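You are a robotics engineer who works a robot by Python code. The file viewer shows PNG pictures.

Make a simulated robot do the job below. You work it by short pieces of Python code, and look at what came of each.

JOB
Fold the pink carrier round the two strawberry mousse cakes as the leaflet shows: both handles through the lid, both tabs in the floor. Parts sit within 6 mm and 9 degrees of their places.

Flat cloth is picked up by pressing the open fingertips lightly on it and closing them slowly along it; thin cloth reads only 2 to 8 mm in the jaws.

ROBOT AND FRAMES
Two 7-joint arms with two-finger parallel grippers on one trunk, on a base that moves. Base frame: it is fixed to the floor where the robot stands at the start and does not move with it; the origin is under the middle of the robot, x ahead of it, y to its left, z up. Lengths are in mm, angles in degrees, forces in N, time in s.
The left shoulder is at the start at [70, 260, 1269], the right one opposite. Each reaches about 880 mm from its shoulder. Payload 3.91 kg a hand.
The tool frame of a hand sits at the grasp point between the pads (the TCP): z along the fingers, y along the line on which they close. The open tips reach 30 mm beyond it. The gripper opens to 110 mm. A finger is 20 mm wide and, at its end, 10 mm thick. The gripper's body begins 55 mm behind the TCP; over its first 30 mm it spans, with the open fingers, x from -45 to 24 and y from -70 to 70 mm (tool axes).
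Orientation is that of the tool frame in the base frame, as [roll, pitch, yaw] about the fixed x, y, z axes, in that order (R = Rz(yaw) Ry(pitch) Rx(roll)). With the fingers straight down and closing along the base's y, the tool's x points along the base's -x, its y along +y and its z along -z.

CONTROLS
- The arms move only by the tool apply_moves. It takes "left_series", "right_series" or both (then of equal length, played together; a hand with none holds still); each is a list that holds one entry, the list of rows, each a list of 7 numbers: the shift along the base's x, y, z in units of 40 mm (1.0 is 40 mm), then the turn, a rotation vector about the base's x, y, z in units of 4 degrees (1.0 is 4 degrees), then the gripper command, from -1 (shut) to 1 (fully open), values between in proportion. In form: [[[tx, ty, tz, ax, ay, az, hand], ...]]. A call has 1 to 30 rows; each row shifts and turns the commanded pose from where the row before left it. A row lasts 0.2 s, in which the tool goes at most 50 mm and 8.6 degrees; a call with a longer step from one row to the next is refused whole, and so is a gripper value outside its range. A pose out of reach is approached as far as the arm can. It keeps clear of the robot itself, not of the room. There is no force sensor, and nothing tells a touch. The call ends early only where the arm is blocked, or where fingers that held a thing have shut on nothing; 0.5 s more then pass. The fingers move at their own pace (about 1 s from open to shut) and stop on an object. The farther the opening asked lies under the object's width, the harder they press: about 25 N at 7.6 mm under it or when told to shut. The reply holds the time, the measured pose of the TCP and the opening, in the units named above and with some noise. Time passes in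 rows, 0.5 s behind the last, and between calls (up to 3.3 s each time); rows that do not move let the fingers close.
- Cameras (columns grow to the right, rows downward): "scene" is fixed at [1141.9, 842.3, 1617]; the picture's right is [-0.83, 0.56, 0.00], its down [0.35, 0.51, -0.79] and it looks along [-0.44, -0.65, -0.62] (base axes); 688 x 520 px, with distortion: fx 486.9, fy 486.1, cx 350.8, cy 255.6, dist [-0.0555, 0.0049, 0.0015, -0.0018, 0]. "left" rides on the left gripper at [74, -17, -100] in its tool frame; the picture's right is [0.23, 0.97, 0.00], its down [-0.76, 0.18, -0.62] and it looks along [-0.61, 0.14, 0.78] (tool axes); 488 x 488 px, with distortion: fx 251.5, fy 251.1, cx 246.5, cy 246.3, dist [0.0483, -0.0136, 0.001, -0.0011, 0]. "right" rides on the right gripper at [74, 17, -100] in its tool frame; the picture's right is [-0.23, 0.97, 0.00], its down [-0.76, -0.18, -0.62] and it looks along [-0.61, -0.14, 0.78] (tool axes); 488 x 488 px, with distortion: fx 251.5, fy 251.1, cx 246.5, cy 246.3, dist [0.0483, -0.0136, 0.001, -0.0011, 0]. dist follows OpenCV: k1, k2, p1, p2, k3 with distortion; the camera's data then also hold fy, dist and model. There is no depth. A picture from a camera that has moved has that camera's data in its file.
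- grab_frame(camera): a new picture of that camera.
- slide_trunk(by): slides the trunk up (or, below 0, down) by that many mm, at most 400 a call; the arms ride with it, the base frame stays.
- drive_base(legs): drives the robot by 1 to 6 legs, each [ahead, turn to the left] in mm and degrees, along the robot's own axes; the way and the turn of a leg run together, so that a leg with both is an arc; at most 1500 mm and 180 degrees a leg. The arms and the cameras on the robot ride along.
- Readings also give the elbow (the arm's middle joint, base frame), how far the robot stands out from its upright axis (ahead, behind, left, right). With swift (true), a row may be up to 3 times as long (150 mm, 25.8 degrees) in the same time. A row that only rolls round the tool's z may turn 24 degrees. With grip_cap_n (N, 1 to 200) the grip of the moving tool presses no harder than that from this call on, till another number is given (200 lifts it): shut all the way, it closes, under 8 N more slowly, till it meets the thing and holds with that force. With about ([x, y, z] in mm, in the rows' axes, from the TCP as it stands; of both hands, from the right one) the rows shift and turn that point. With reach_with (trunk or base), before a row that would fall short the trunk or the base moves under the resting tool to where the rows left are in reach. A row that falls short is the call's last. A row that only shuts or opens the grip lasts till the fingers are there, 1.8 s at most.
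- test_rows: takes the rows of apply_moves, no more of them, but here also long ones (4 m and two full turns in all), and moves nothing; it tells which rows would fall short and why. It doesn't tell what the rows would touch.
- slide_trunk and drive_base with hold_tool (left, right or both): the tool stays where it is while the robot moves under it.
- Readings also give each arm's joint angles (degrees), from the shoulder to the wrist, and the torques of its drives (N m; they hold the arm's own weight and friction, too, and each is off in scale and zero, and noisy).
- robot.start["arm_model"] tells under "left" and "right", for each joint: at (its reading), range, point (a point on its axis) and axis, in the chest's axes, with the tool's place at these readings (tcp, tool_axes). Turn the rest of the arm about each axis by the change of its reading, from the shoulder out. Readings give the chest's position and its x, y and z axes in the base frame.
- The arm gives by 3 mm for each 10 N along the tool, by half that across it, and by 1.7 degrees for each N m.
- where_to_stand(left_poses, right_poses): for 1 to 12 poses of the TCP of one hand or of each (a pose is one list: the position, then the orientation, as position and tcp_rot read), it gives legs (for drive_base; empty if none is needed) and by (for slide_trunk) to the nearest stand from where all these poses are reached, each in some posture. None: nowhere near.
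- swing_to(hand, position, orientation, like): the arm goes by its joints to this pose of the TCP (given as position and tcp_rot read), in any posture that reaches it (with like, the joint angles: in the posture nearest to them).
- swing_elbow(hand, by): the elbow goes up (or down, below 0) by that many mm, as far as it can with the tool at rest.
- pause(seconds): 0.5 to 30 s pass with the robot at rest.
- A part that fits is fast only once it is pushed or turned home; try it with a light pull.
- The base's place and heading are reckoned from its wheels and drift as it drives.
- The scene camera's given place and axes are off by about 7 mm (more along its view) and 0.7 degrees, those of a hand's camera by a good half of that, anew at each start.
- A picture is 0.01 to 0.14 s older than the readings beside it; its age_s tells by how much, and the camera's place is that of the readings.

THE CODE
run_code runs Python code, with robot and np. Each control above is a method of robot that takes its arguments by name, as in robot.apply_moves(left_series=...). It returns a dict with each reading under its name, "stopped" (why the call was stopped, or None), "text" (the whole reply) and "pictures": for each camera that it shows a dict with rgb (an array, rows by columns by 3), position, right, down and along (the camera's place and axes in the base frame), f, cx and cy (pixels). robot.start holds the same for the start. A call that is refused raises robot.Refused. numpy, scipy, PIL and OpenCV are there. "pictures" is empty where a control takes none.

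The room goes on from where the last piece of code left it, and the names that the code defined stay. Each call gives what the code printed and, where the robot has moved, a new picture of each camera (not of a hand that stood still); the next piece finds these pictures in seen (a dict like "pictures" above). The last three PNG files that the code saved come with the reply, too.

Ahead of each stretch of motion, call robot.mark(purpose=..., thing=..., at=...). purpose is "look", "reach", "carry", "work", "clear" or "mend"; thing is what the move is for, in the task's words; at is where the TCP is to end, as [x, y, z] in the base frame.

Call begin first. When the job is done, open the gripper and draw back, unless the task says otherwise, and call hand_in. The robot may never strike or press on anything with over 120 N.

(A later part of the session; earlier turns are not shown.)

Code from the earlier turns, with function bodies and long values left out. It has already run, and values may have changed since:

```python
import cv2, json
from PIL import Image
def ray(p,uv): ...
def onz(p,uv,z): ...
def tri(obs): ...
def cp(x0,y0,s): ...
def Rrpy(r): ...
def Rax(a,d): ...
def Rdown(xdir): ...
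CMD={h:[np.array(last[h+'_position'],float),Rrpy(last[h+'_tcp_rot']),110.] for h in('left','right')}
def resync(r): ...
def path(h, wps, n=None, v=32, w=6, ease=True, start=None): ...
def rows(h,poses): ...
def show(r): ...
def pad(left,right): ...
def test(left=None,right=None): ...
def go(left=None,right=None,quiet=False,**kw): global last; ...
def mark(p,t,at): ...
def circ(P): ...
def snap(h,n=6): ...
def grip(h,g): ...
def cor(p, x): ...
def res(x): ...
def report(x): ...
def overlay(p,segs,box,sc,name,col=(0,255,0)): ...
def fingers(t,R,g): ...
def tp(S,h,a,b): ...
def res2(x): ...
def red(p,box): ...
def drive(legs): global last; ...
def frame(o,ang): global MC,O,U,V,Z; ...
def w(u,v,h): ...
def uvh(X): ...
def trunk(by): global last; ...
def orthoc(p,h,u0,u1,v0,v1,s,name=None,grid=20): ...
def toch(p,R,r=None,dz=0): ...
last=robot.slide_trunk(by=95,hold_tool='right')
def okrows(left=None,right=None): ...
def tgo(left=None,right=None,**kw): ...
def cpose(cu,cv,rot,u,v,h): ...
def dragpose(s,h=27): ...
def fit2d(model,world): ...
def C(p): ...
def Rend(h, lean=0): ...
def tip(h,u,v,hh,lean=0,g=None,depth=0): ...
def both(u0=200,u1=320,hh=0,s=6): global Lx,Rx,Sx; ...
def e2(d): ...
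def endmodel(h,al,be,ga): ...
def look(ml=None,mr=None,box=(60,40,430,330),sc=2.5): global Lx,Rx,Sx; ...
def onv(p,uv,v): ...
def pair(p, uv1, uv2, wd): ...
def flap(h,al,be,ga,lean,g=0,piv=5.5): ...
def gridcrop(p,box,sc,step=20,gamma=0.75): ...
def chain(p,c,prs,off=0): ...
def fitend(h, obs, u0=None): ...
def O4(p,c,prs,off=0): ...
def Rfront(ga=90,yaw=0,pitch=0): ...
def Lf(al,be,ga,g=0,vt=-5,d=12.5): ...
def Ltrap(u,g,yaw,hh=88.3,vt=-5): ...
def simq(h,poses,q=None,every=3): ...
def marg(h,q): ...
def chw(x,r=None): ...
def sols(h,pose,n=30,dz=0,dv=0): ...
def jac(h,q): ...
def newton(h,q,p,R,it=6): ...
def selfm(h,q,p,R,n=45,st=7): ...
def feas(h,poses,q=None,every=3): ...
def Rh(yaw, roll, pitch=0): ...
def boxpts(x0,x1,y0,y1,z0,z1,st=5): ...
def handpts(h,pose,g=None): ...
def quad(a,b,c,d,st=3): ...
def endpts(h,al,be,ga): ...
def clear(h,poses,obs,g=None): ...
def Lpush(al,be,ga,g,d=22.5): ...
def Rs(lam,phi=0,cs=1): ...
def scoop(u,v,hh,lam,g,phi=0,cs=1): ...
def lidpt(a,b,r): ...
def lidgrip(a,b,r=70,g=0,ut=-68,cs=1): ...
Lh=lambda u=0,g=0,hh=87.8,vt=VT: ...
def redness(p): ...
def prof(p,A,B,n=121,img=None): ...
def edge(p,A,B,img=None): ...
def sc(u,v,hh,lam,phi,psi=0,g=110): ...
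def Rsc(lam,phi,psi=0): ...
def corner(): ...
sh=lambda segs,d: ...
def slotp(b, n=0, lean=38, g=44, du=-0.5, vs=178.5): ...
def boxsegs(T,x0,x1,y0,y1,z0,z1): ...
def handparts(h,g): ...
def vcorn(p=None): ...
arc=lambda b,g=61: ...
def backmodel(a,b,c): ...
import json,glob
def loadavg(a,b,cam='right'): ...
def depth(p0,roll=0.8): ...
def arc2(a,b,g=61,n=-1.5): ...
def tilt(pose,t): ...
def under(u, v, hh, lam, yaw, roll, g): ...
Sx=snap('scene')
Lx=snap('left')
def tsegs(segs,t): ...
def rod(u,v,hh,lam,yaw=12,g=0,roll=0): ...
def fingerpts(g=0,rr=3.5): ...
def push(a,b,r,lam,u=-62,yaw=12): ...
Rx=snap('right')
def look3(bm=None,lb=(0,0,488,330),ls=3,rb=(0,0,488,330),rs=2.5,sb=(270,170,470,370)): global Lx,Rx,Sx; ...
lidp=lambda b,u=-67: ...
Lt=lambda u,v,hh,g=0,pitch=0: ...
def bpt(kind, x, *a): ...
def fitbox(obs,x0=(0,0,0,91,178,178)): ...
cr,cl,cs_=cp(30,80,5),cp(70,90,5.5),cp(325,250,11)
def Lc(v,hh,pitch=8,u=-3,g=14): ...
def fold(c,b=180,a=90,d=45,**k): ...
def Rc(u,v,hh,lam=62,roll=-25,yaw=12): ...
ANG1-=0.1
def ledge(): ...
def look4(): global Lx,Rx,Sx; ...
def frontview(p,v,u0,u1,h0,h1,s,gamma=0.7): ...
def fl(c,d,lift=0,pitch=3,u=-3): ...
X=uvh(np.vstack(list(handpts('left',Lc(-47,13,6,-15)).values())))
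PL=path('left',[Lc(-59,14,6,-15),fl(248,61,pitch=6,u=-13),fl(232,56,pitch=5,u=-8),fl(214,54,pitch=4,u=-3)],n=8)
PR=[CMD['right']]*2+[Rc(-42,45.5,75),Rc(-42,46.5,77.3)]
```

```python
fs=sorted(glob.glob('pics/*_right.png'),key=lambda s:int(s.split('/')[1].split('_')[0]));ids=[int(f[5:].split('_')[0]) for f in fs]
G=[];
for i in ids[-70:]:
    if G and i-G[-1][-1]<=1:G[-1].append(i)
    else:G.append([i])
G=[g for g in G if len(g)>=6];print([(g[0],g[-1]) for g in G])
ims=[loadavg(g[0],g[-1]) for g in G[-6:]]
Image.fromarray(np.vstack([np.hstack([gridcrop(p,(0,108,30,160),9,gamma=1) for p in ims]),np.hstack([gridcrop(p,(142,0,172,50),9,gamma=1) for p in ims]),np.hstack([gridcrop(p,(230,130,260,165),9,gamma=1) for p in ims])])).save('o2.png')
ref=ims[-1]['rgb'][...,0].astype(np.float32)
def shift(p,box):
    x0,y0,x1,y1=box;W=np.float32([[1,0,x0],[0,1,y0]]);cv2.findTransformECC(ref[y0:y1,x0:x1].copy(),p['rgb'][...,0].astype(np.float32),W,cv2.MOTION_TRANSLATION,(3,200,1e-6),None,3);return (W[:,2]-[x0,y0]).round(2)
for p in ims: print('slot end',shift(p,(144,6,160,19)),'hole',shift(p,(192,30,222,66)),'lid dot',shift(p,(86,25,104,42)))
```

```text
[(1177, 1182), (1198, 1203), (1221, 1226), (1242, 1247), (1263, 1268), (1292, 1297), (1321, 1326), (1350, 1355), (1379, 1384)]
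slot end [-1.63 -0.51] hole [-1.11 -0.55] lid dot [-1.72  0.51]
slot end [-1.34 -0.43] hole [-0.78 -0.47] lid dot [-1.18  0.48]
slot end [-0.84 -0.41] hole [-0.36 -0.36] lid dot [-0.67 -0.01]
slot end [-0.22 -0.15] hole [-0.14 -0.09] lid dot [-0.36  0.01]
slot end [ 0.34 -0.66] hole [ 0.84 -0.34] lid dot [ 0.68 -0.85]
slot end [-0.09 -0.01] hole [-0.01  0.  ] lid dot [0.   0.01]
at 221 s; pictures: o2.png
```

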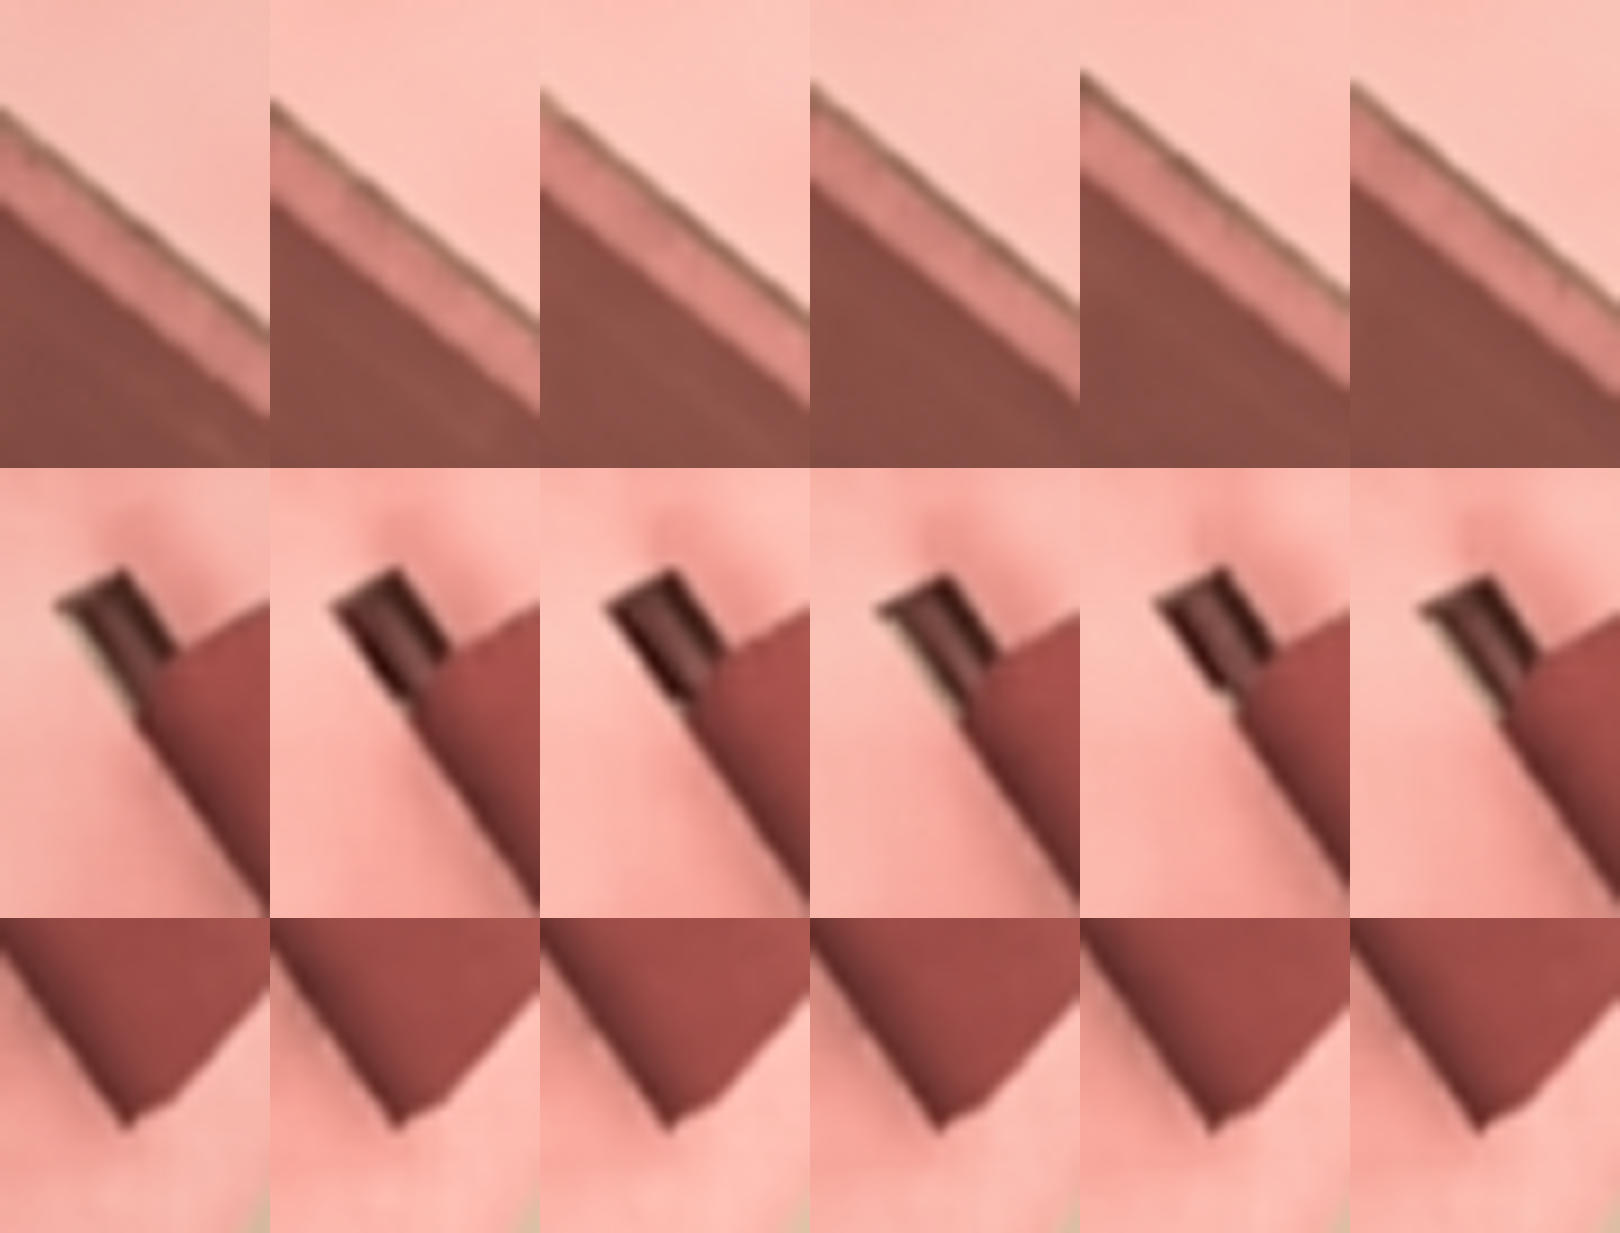

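```python
cl=cp(40,20,4);cr=cp(0,0,4)
obs=[(Rx,cr(740,1090),'l',-86.7,0,0.75),(Rx,cr(1191,410),'l',86.7,0,0.75),(Rx,cr(615,56),'l',0,88,0.75),(Rx,cr(495,1094),'f',-87.3,46,-1),(Rx,cr(716,1092),'f',-87.3,46,76.3),
(Lx,cl(110,852),'w',86.7,78,0.75),(Lx,cl(1212,1050),'w',-86.7,78,0.75),(Lx,cl(428,208),'l',86.7,0,0.75),(Lx,cl(1163,414),'l',-86.7,0,0.75),(Lx,cl(802,449),'l',0,88,0.75),(Lx,cl(224,321),'l',86.7,98.3,0.7),(Lx,cl(1287,597),'l',-86.7,98.3,0.7),
(Sx,cs_(792,1078),'w',86.7,78,0),(Sx,cs_(1232,562),'w',-86.7,78,0),(Sx,cs_(1020,256),'l',-86.7,98.3,0.7),(Sx,cs_(552,735),'l',86.7,98.3,0.7),(Sx,cs_(134,533),'l',86.7,0,0.75),(Sx,cs_(135,812),'f',86.7,50,-1),(Sx,cs_(567,1043),'f',86.7,-57,0)]
xb=fitbox(obs,(0,0,0,91,180,225))
def onu(p,uv,u):
    d=ray(p,uv);o=np.array(p['position']);t=(u-uvh(o)[0])/(d@U);return uvh(o+t*d)
print(onu(C(Rx),cr(1130,394),-1.5),onv(C(Lx),cl(877,129),21),onv(C(Lx),cl(874,148),-19));X,e=tri([(C(Rx),cr(1132,393)),(C(Lx),cl(877,129))]);print(uvh(X),e)
```

```text
du 0.4 dv 0.8 yaw -0.67 a 91.7 b 179.7 c 225.6 cam offs [ 0.3 -0.9  0.   0.2  1.3  0.9 -0.4 -0.4  0.1] rms 0.62 front crease [-50.8  78.7] edge [-105.4   23. ]
[0.9, 0.4, -1.0, 0.4, -0.9, -0.0, -1.7, -0.2, 1.8, -0.4, -0.2, -1.5, 0.1, -0.9, 0.2, 0.2, 0.5, 0.8, -0.0, 1.2, -1.1, 0.4, 0.9, 0.5, -0.6, -0.1, -0.3, -0.2, 0.6, -0.2, 0.3, 0.8, 0.1, -0.2, -0.3, -0.2, 0.0, -0.0]
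[ -1.5         19.39057754 118.76929569] [ -2.69964874  21.         118.8638117 ] [ -0.97187179 -19.         120.14950288]
[ -2.48200245  19.19028133 119.27786022] [0.2826836836583278, 0.2826836836582704]
at 221 s; pictures: none, as the robot has not moved
```

```python
frame(w(0.3,0.6,0),ANG1-0.65);ANG1-=0.65
BOX=np.vstack([endpts('left',90,180,90),endpts('right',90,180,90)])
Rt=lambda hh,u=9,v=0:Rc(u,v,hh,75,0)
PR=path('right',[Rc(-42,47,88,62,-24),Rc(-28,25,121,70,-9),Rt(126,-6,5),Rt(121)],n=9)+[Rt(117),Rt(114),Rt(111)]
PL=path('left',[fl(221,50,pitch=4)],n=4)
clear('right',PR[1:9],{'box':BOX+Z-1.5*U})
mark('mend','handles of the carrier',PR[-1][0])
r=tgo(PL,PR)
look4()
def redge(): return uvh(np.array(last['right_position'])+Rrpy(last['right_tcp_rot'])@np.array([0,-10,30.])).round(1)
print(redge());Image.fromarray(gridcrop(Rx,(0,0,320,290),4)).save('o2.png')
```

```text
box (np.float64(3.9), 7, 'f-')
t 223.8 stopped: None
left [624.3, 329.2, 880.1] [176.8, -85.9, -65.3] gap 14.5 err [-1.1  0.2 -0.2] q [-18.7, -3.0, -58.1, 104.5, 52.8, 5.8, 164.5] tq [-1.22, -7.27, 0.56, 8.26, -0.78, 0.83, 0.09]
right [651.3, 223.5, 953.3] [104.2, 2.9, 100.0] gap 0.1 err [-0.9  0.3  3.5] q [43.0, 38.1, -74.5, 110.1, -13.9, -1.8, 137.3] tq [13.64, 4.45, 3.77, 2.41, -0.2, -0.39, -0.13]
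left edge [ -4.  -85.9  46.5]
[  8.4  -0.7 114.8]
at 224 s; pictures: scene, right, left, o1.png, s.png, o2.png
```

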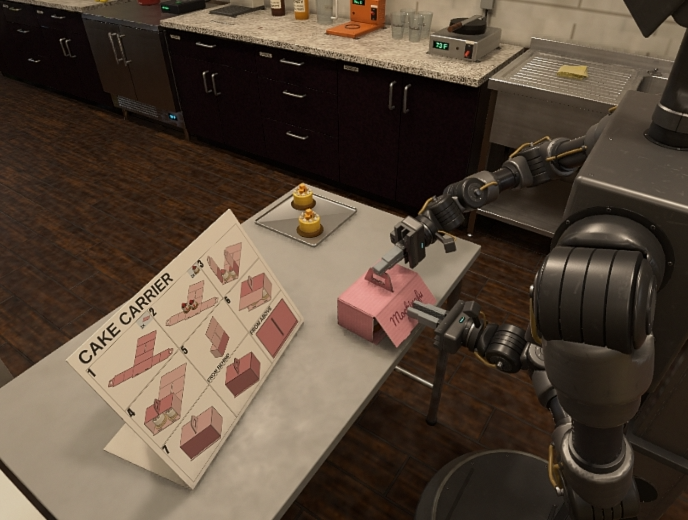

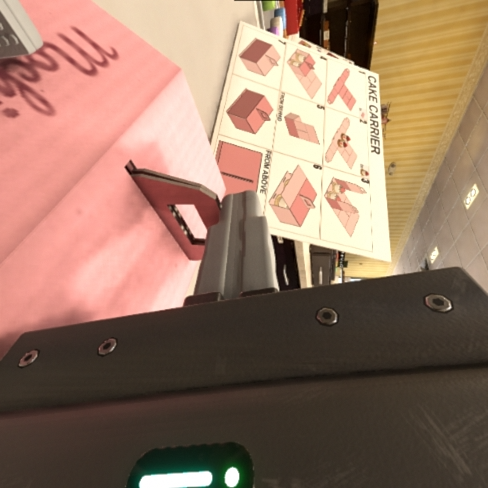

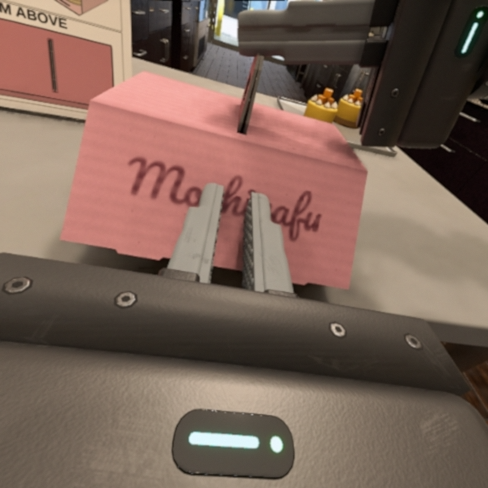

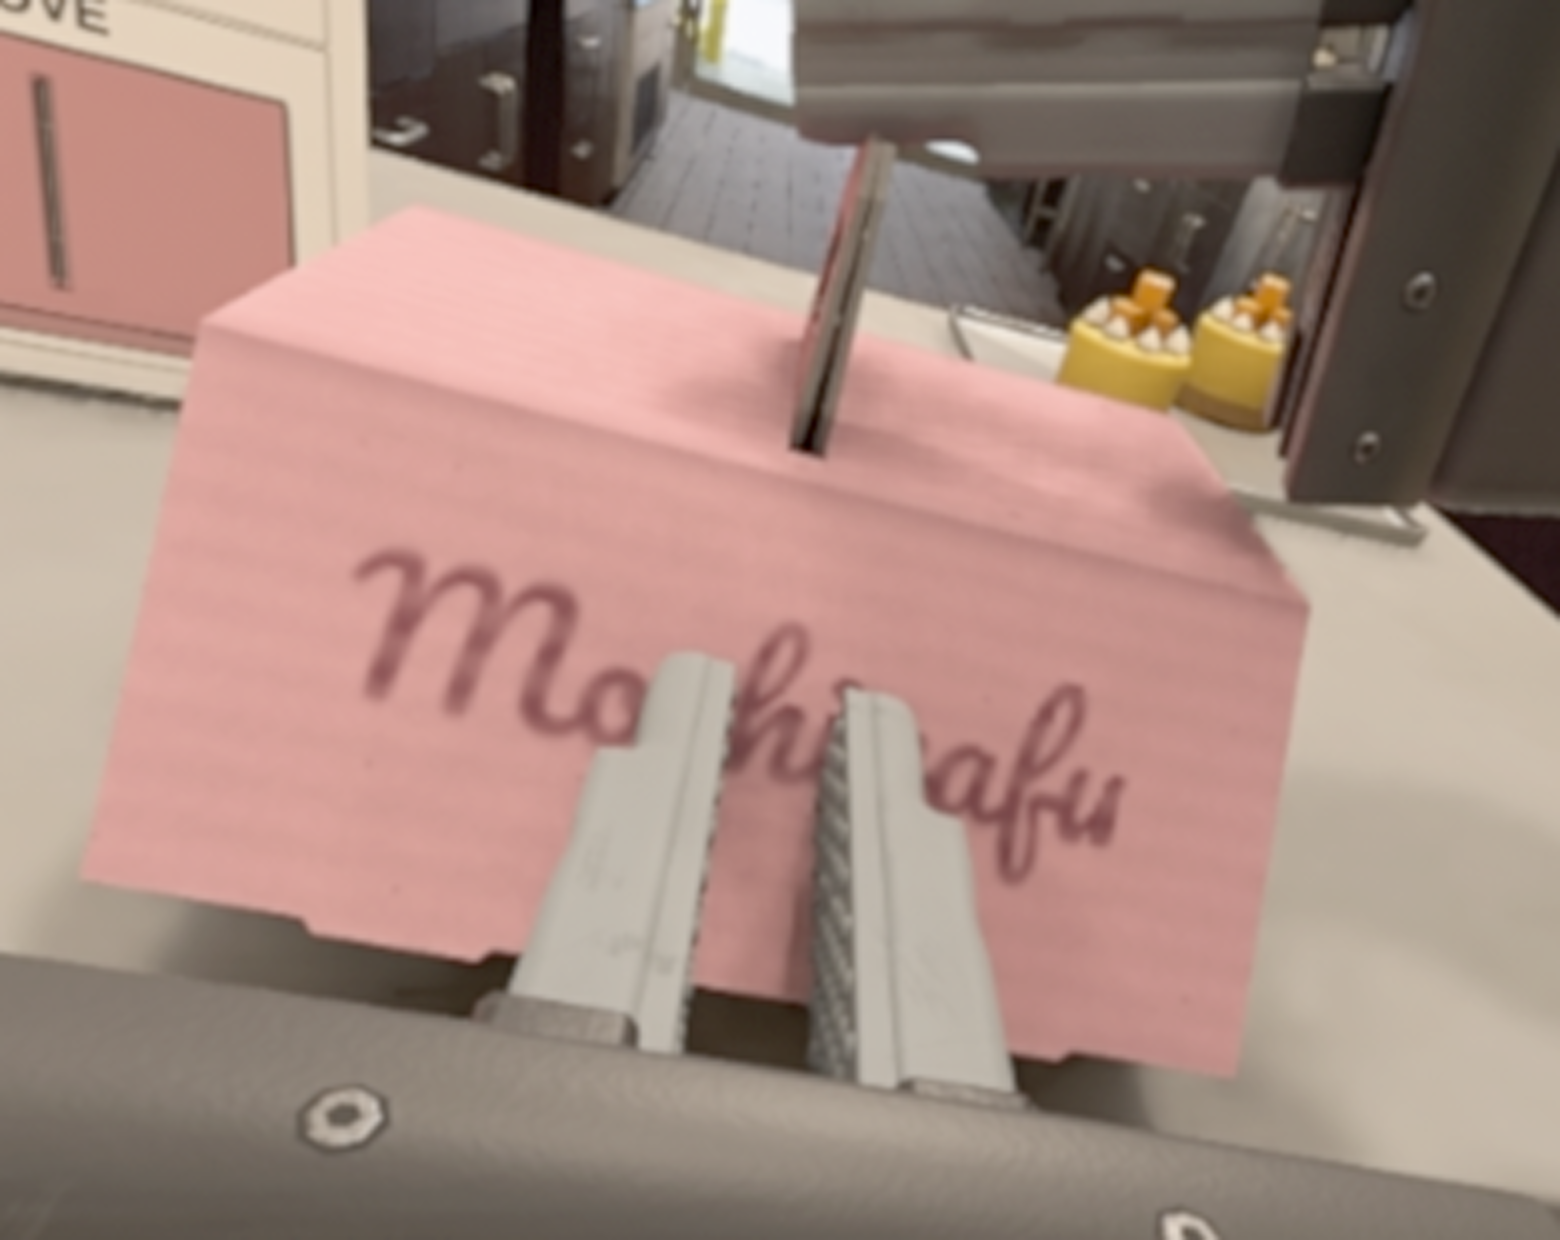

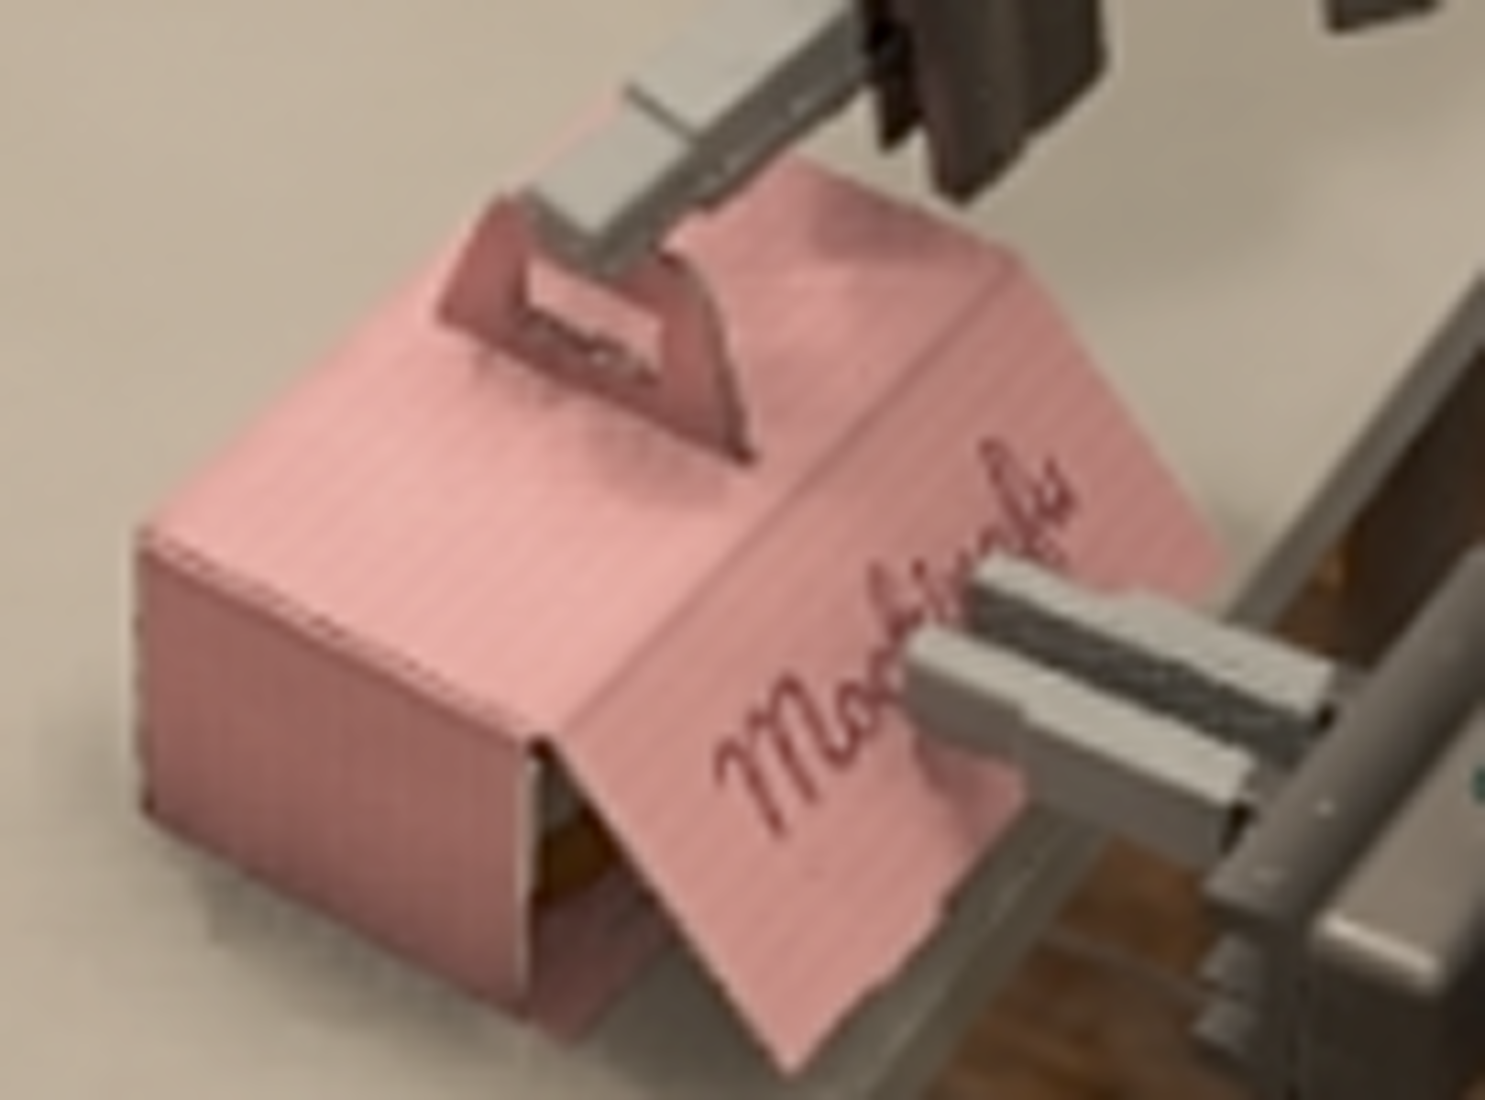

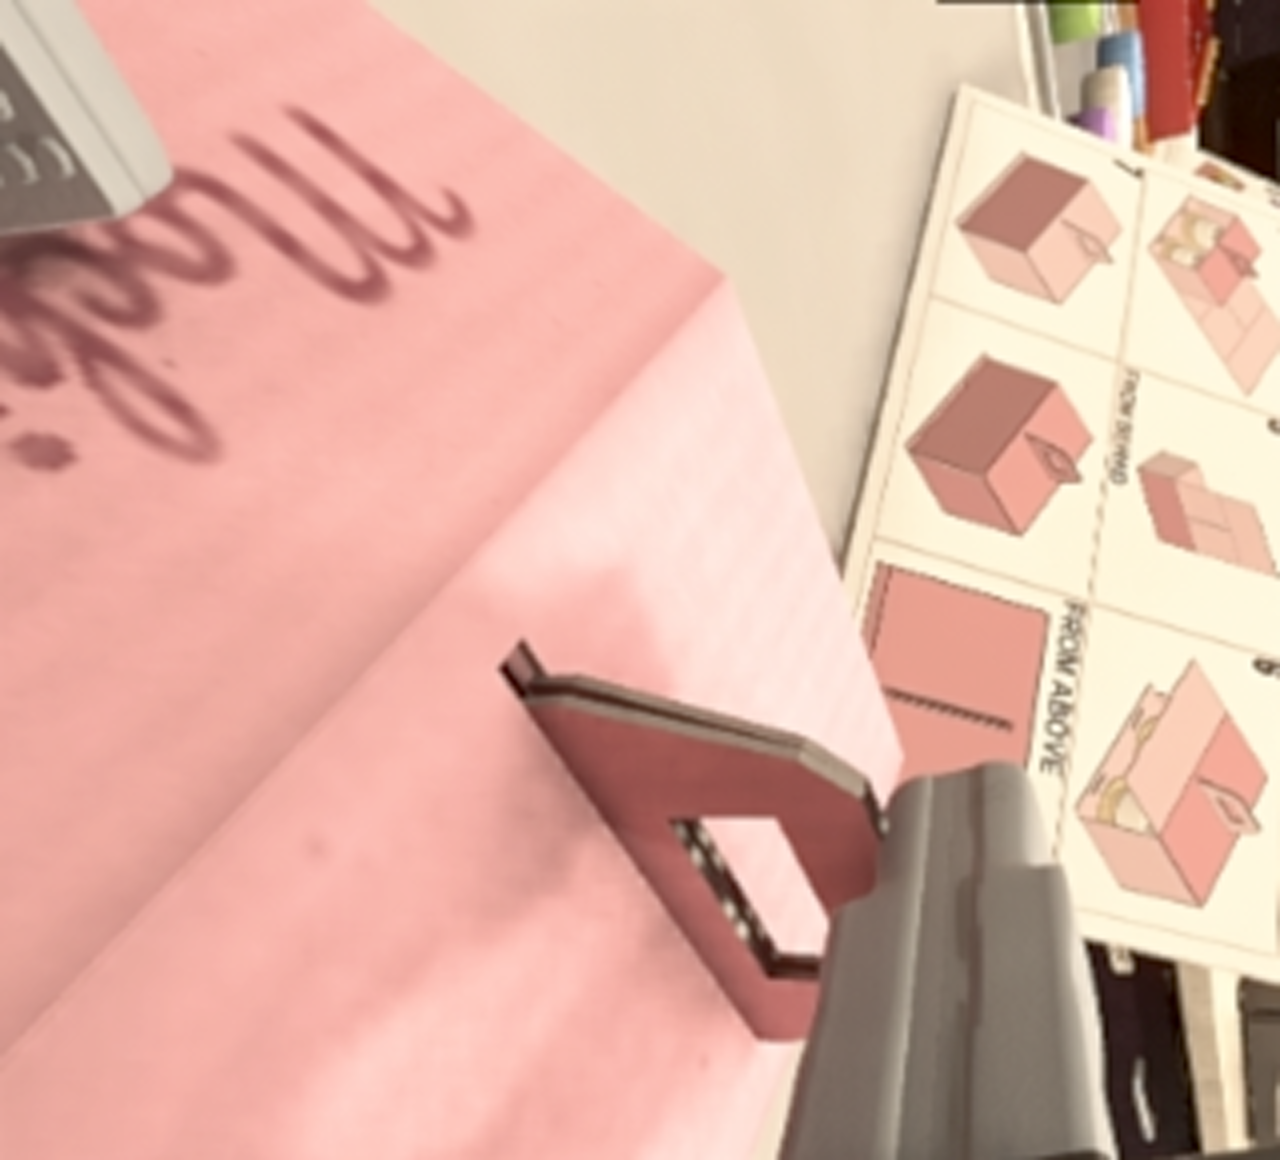

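```python
look4()
print(CMD)
```

```text
left edge [ -4.  -85.9  46.5]
{'left': [array([625.37500494, 329.04083669, 880.27480243]), array([[ 0.02552052, -0.93067321,  0.36496039],
       [-0.06492048, -0.36585158, -0.92840613],
       [ 0.99756405,  0.        , -0.06975647]]), 14.0], 'right': [array([652.20855351, 223.17928819, 949.7541551 ]), array([[-0.17095229,  0.24087595,  0.95538165],
       [ 0.98380874,  0.09468936,  0.15216533],
       [-0.05381151,  0.96592583, -0.25316323]]), 0]}
at 224 s; pictures: o1.png, s.png
```

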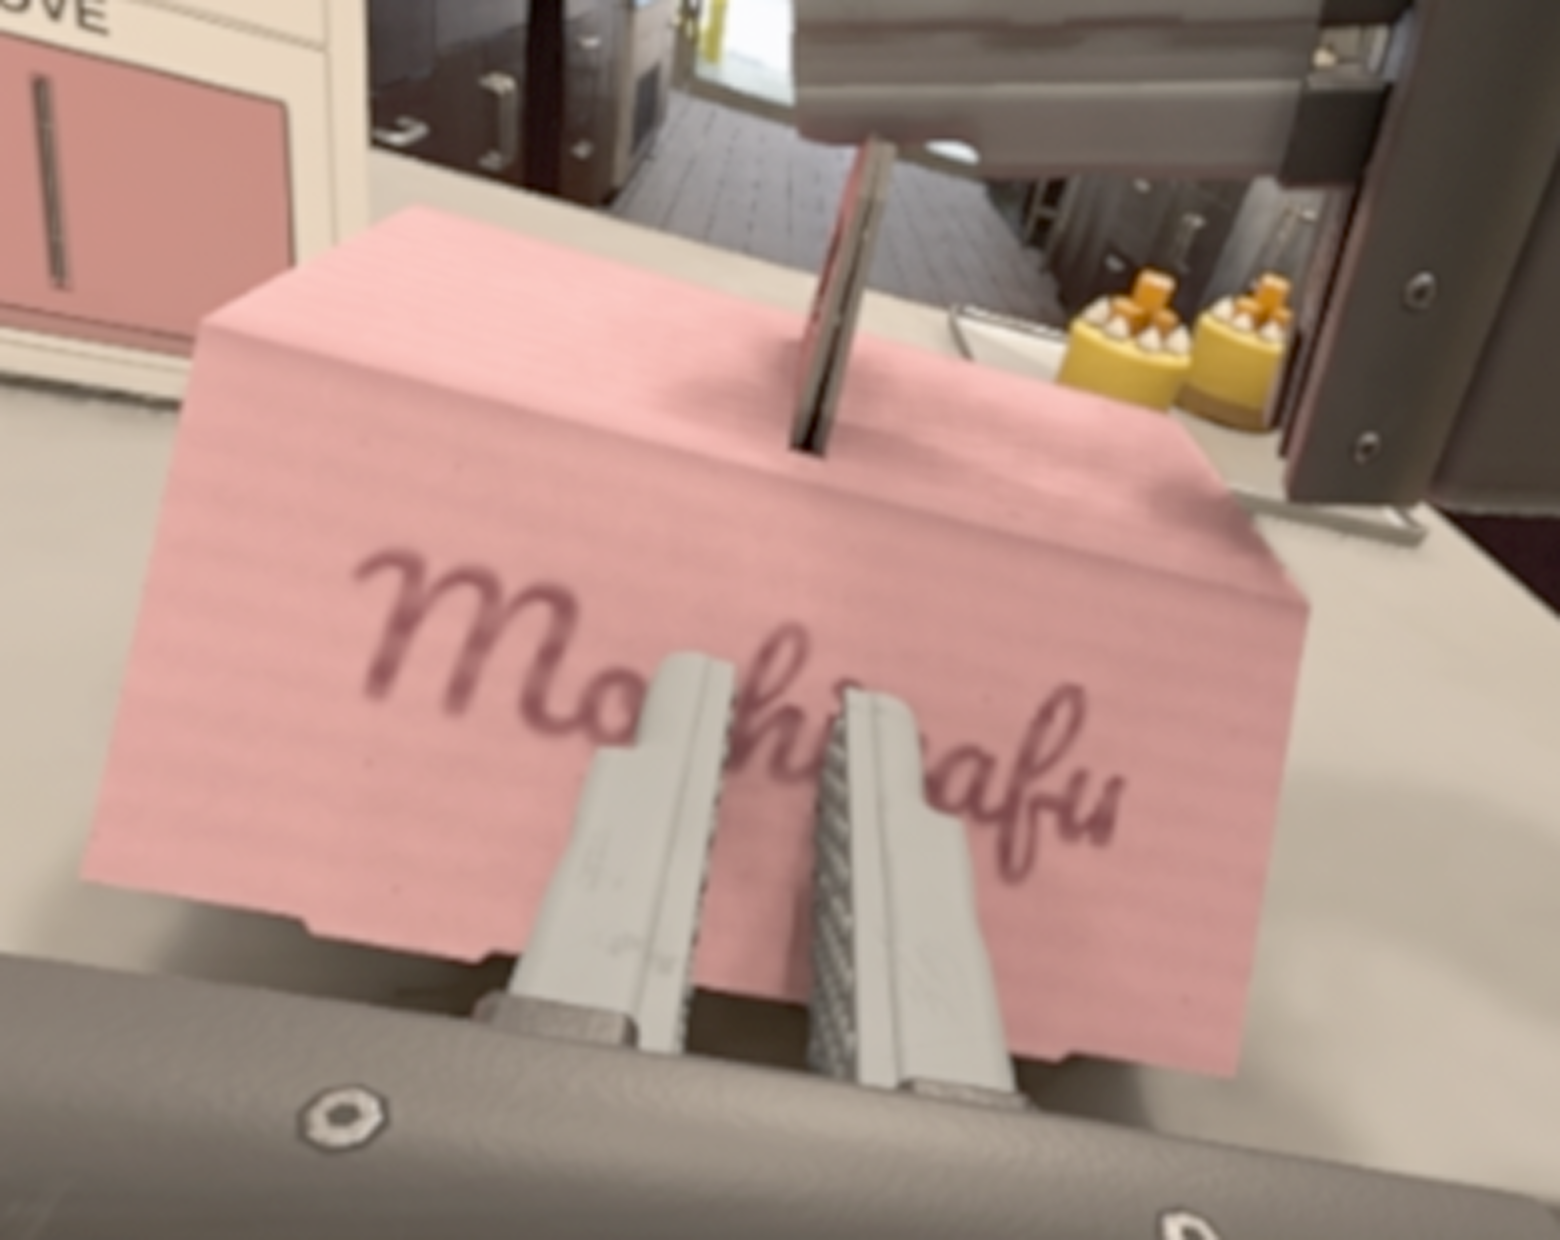

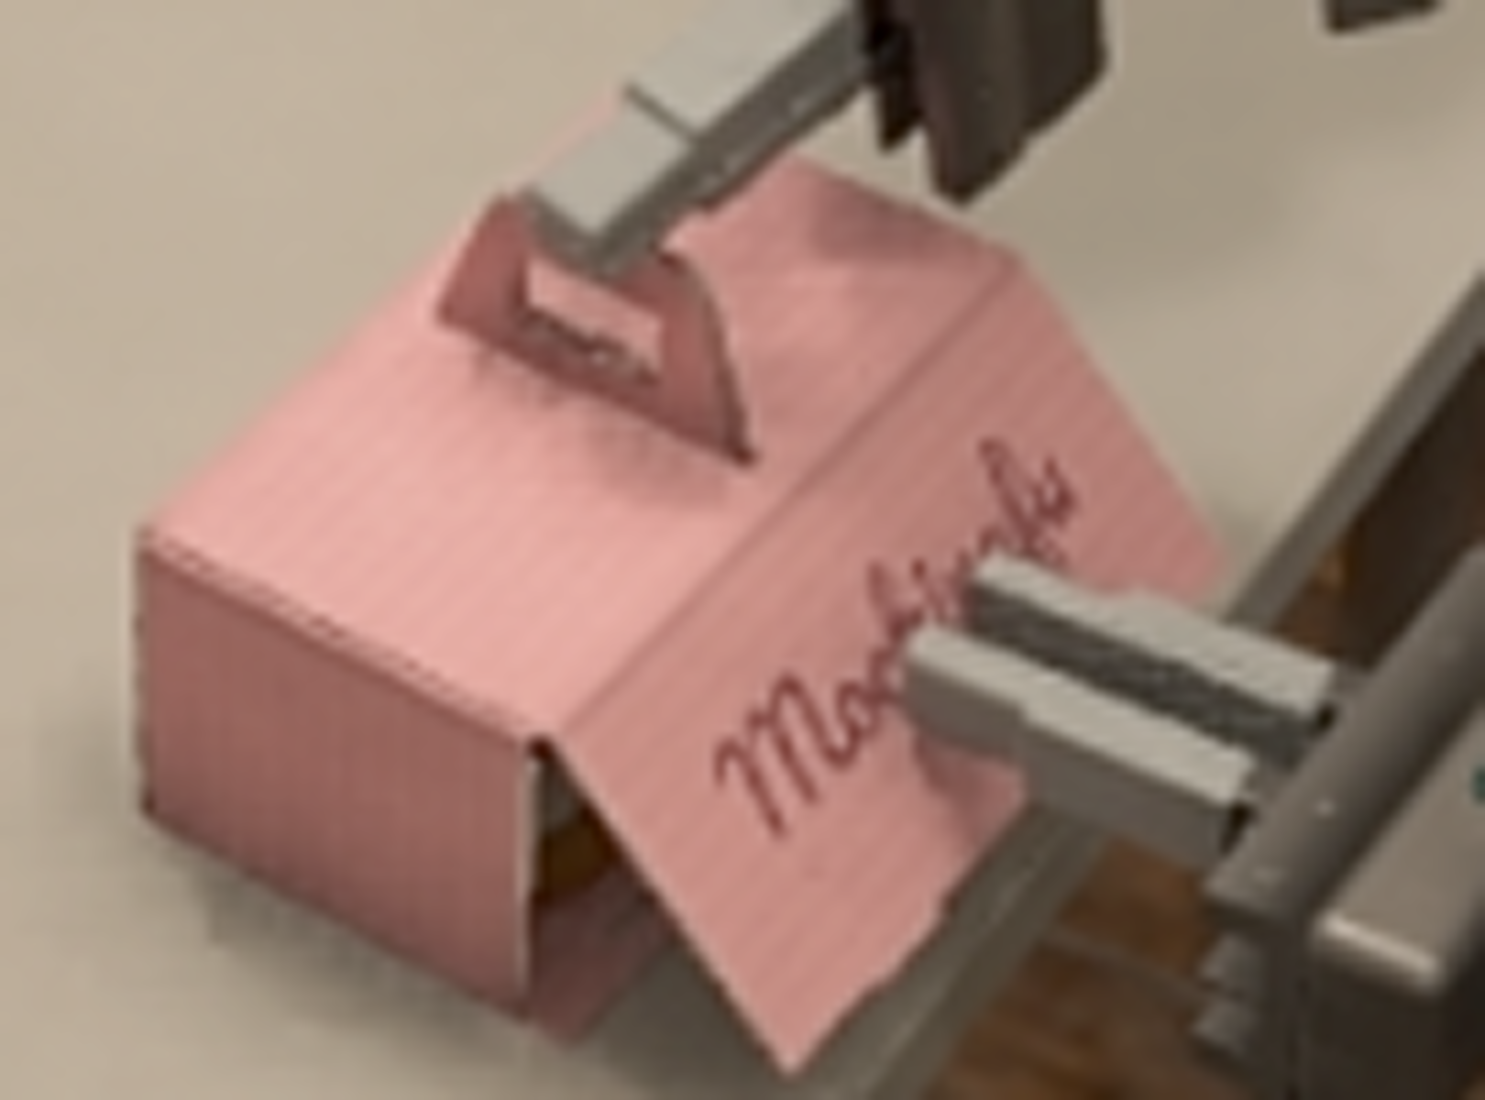

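```python
Image.fromarray(Sx['rgb'].astype(np.uint8)).resize((1376,1040),Image.LANCZOS).save('a.png')
Image.fromarray(np.hstack([Lx['rgb'],Rx['rgb']]).astype(np.uint8)).resize((1952,976),Image.LANCZOS).save('b.png')
import os
print(os.getcwd(), sorted(os.listdir('.')))
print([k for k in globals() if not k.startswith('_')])
```

```text
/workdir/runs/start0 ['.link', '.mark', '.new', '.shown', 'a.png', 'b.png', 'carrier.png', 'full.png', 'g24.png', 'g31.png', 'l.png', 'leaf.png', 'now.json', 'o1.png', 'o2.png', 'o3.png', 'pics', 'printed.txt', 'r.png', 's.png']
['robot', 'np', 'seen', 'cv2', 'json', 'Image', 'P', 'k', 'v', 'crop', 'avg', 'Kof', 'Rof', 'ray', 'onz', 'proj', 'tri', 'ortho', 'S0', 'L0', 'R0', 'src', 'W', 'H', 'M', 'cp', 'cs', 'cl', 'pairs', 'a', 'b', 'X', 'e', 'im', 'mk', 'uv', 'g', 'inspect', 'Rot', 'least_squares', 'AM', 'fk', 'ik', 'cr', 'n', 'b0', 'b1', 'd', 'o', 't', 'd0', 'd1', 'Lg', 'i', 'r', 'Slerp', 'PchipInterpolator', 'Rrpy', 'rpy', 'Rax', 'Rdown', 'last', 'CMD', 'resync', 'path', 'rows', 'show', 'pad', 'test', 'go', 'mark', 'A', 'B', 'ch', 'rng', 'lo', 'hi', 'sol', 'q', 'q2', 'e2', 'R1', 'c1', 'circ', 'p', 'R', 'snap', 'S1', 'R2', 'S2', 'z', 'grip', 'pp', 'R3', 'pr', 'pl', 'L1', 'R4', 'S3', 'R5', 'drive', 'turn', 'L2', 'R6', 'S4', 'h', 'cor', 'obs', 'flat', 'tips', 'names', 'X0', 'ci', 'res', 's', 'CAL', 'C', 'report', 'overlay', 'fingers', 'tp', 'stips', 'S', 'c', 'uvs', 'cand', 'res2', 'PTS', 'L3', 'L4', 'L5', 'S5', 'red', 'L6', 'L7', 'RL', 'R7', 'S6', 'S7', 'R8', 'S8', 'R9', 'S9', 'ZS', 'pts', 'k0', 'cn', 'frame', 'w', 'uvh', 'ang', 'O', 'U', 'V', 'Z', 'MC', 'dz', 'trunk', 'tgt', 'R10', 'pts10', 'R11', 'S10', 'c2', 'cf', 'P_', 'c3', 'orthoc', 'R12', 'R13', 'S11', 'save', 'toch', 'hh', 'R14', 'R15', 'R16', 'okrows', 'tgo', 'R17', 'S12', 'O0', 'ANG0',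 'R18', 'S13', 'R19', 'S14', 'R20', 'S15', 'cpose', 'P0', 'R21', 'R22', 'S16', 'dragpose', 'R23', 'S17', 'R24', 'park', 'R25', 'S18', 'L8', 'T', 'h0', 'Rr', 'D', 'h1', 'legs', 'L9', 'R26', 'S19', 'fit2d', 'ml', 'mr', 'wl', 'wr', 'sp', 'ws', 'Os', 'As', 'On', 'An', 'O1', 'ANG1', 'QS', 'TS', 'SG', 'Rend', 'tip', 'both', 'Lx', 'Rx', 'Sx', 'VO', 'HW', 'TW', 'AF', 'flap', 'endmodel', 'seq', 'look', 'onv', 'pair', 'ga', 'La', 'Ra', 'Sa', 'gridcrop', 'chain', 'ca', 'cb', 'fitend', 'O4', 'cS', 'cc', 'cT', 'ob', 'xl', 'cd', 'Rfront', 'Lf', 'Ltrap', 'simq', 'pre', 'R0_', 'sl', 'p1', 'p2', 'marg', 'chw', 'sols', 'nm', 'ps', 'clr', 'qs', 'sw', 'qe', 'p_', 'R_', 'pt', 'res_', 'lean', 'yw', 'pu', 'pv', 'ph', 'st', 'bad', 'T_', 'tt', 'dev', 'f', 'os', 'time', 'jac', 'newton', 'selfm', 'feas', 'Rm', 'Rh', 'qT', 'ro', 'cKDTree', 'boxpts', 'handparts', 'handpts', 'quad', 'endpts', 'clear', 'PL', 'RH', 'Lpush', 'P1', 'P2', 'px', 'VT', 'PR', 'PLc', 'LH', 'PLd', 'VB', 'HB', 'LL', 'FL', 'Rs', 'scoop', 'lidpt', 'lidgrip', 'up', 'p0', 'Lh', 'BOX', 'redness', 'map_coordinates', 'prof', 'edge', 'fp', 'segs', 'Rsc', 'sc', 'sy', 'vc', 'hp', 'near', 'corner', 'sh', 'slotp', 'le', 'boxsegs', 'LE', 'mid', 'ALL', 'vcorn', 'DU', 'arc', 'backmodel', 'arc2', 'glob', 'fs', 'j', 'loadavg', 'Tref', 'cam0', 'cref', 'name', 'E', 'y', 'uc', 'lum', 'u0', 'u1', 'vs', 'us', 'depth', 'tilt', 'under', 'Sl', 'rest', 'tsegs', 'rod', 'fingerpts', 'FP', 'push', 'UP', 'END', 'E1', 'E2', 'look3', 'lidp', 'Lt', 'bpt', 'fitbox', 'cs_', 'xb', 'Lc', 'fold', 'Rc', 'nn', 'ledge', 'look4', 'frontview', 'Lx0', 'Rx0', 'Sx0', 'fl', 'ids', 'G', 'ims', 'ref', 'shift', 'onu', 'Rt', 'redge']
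at 224 s; pictures: a.png, b.png
```

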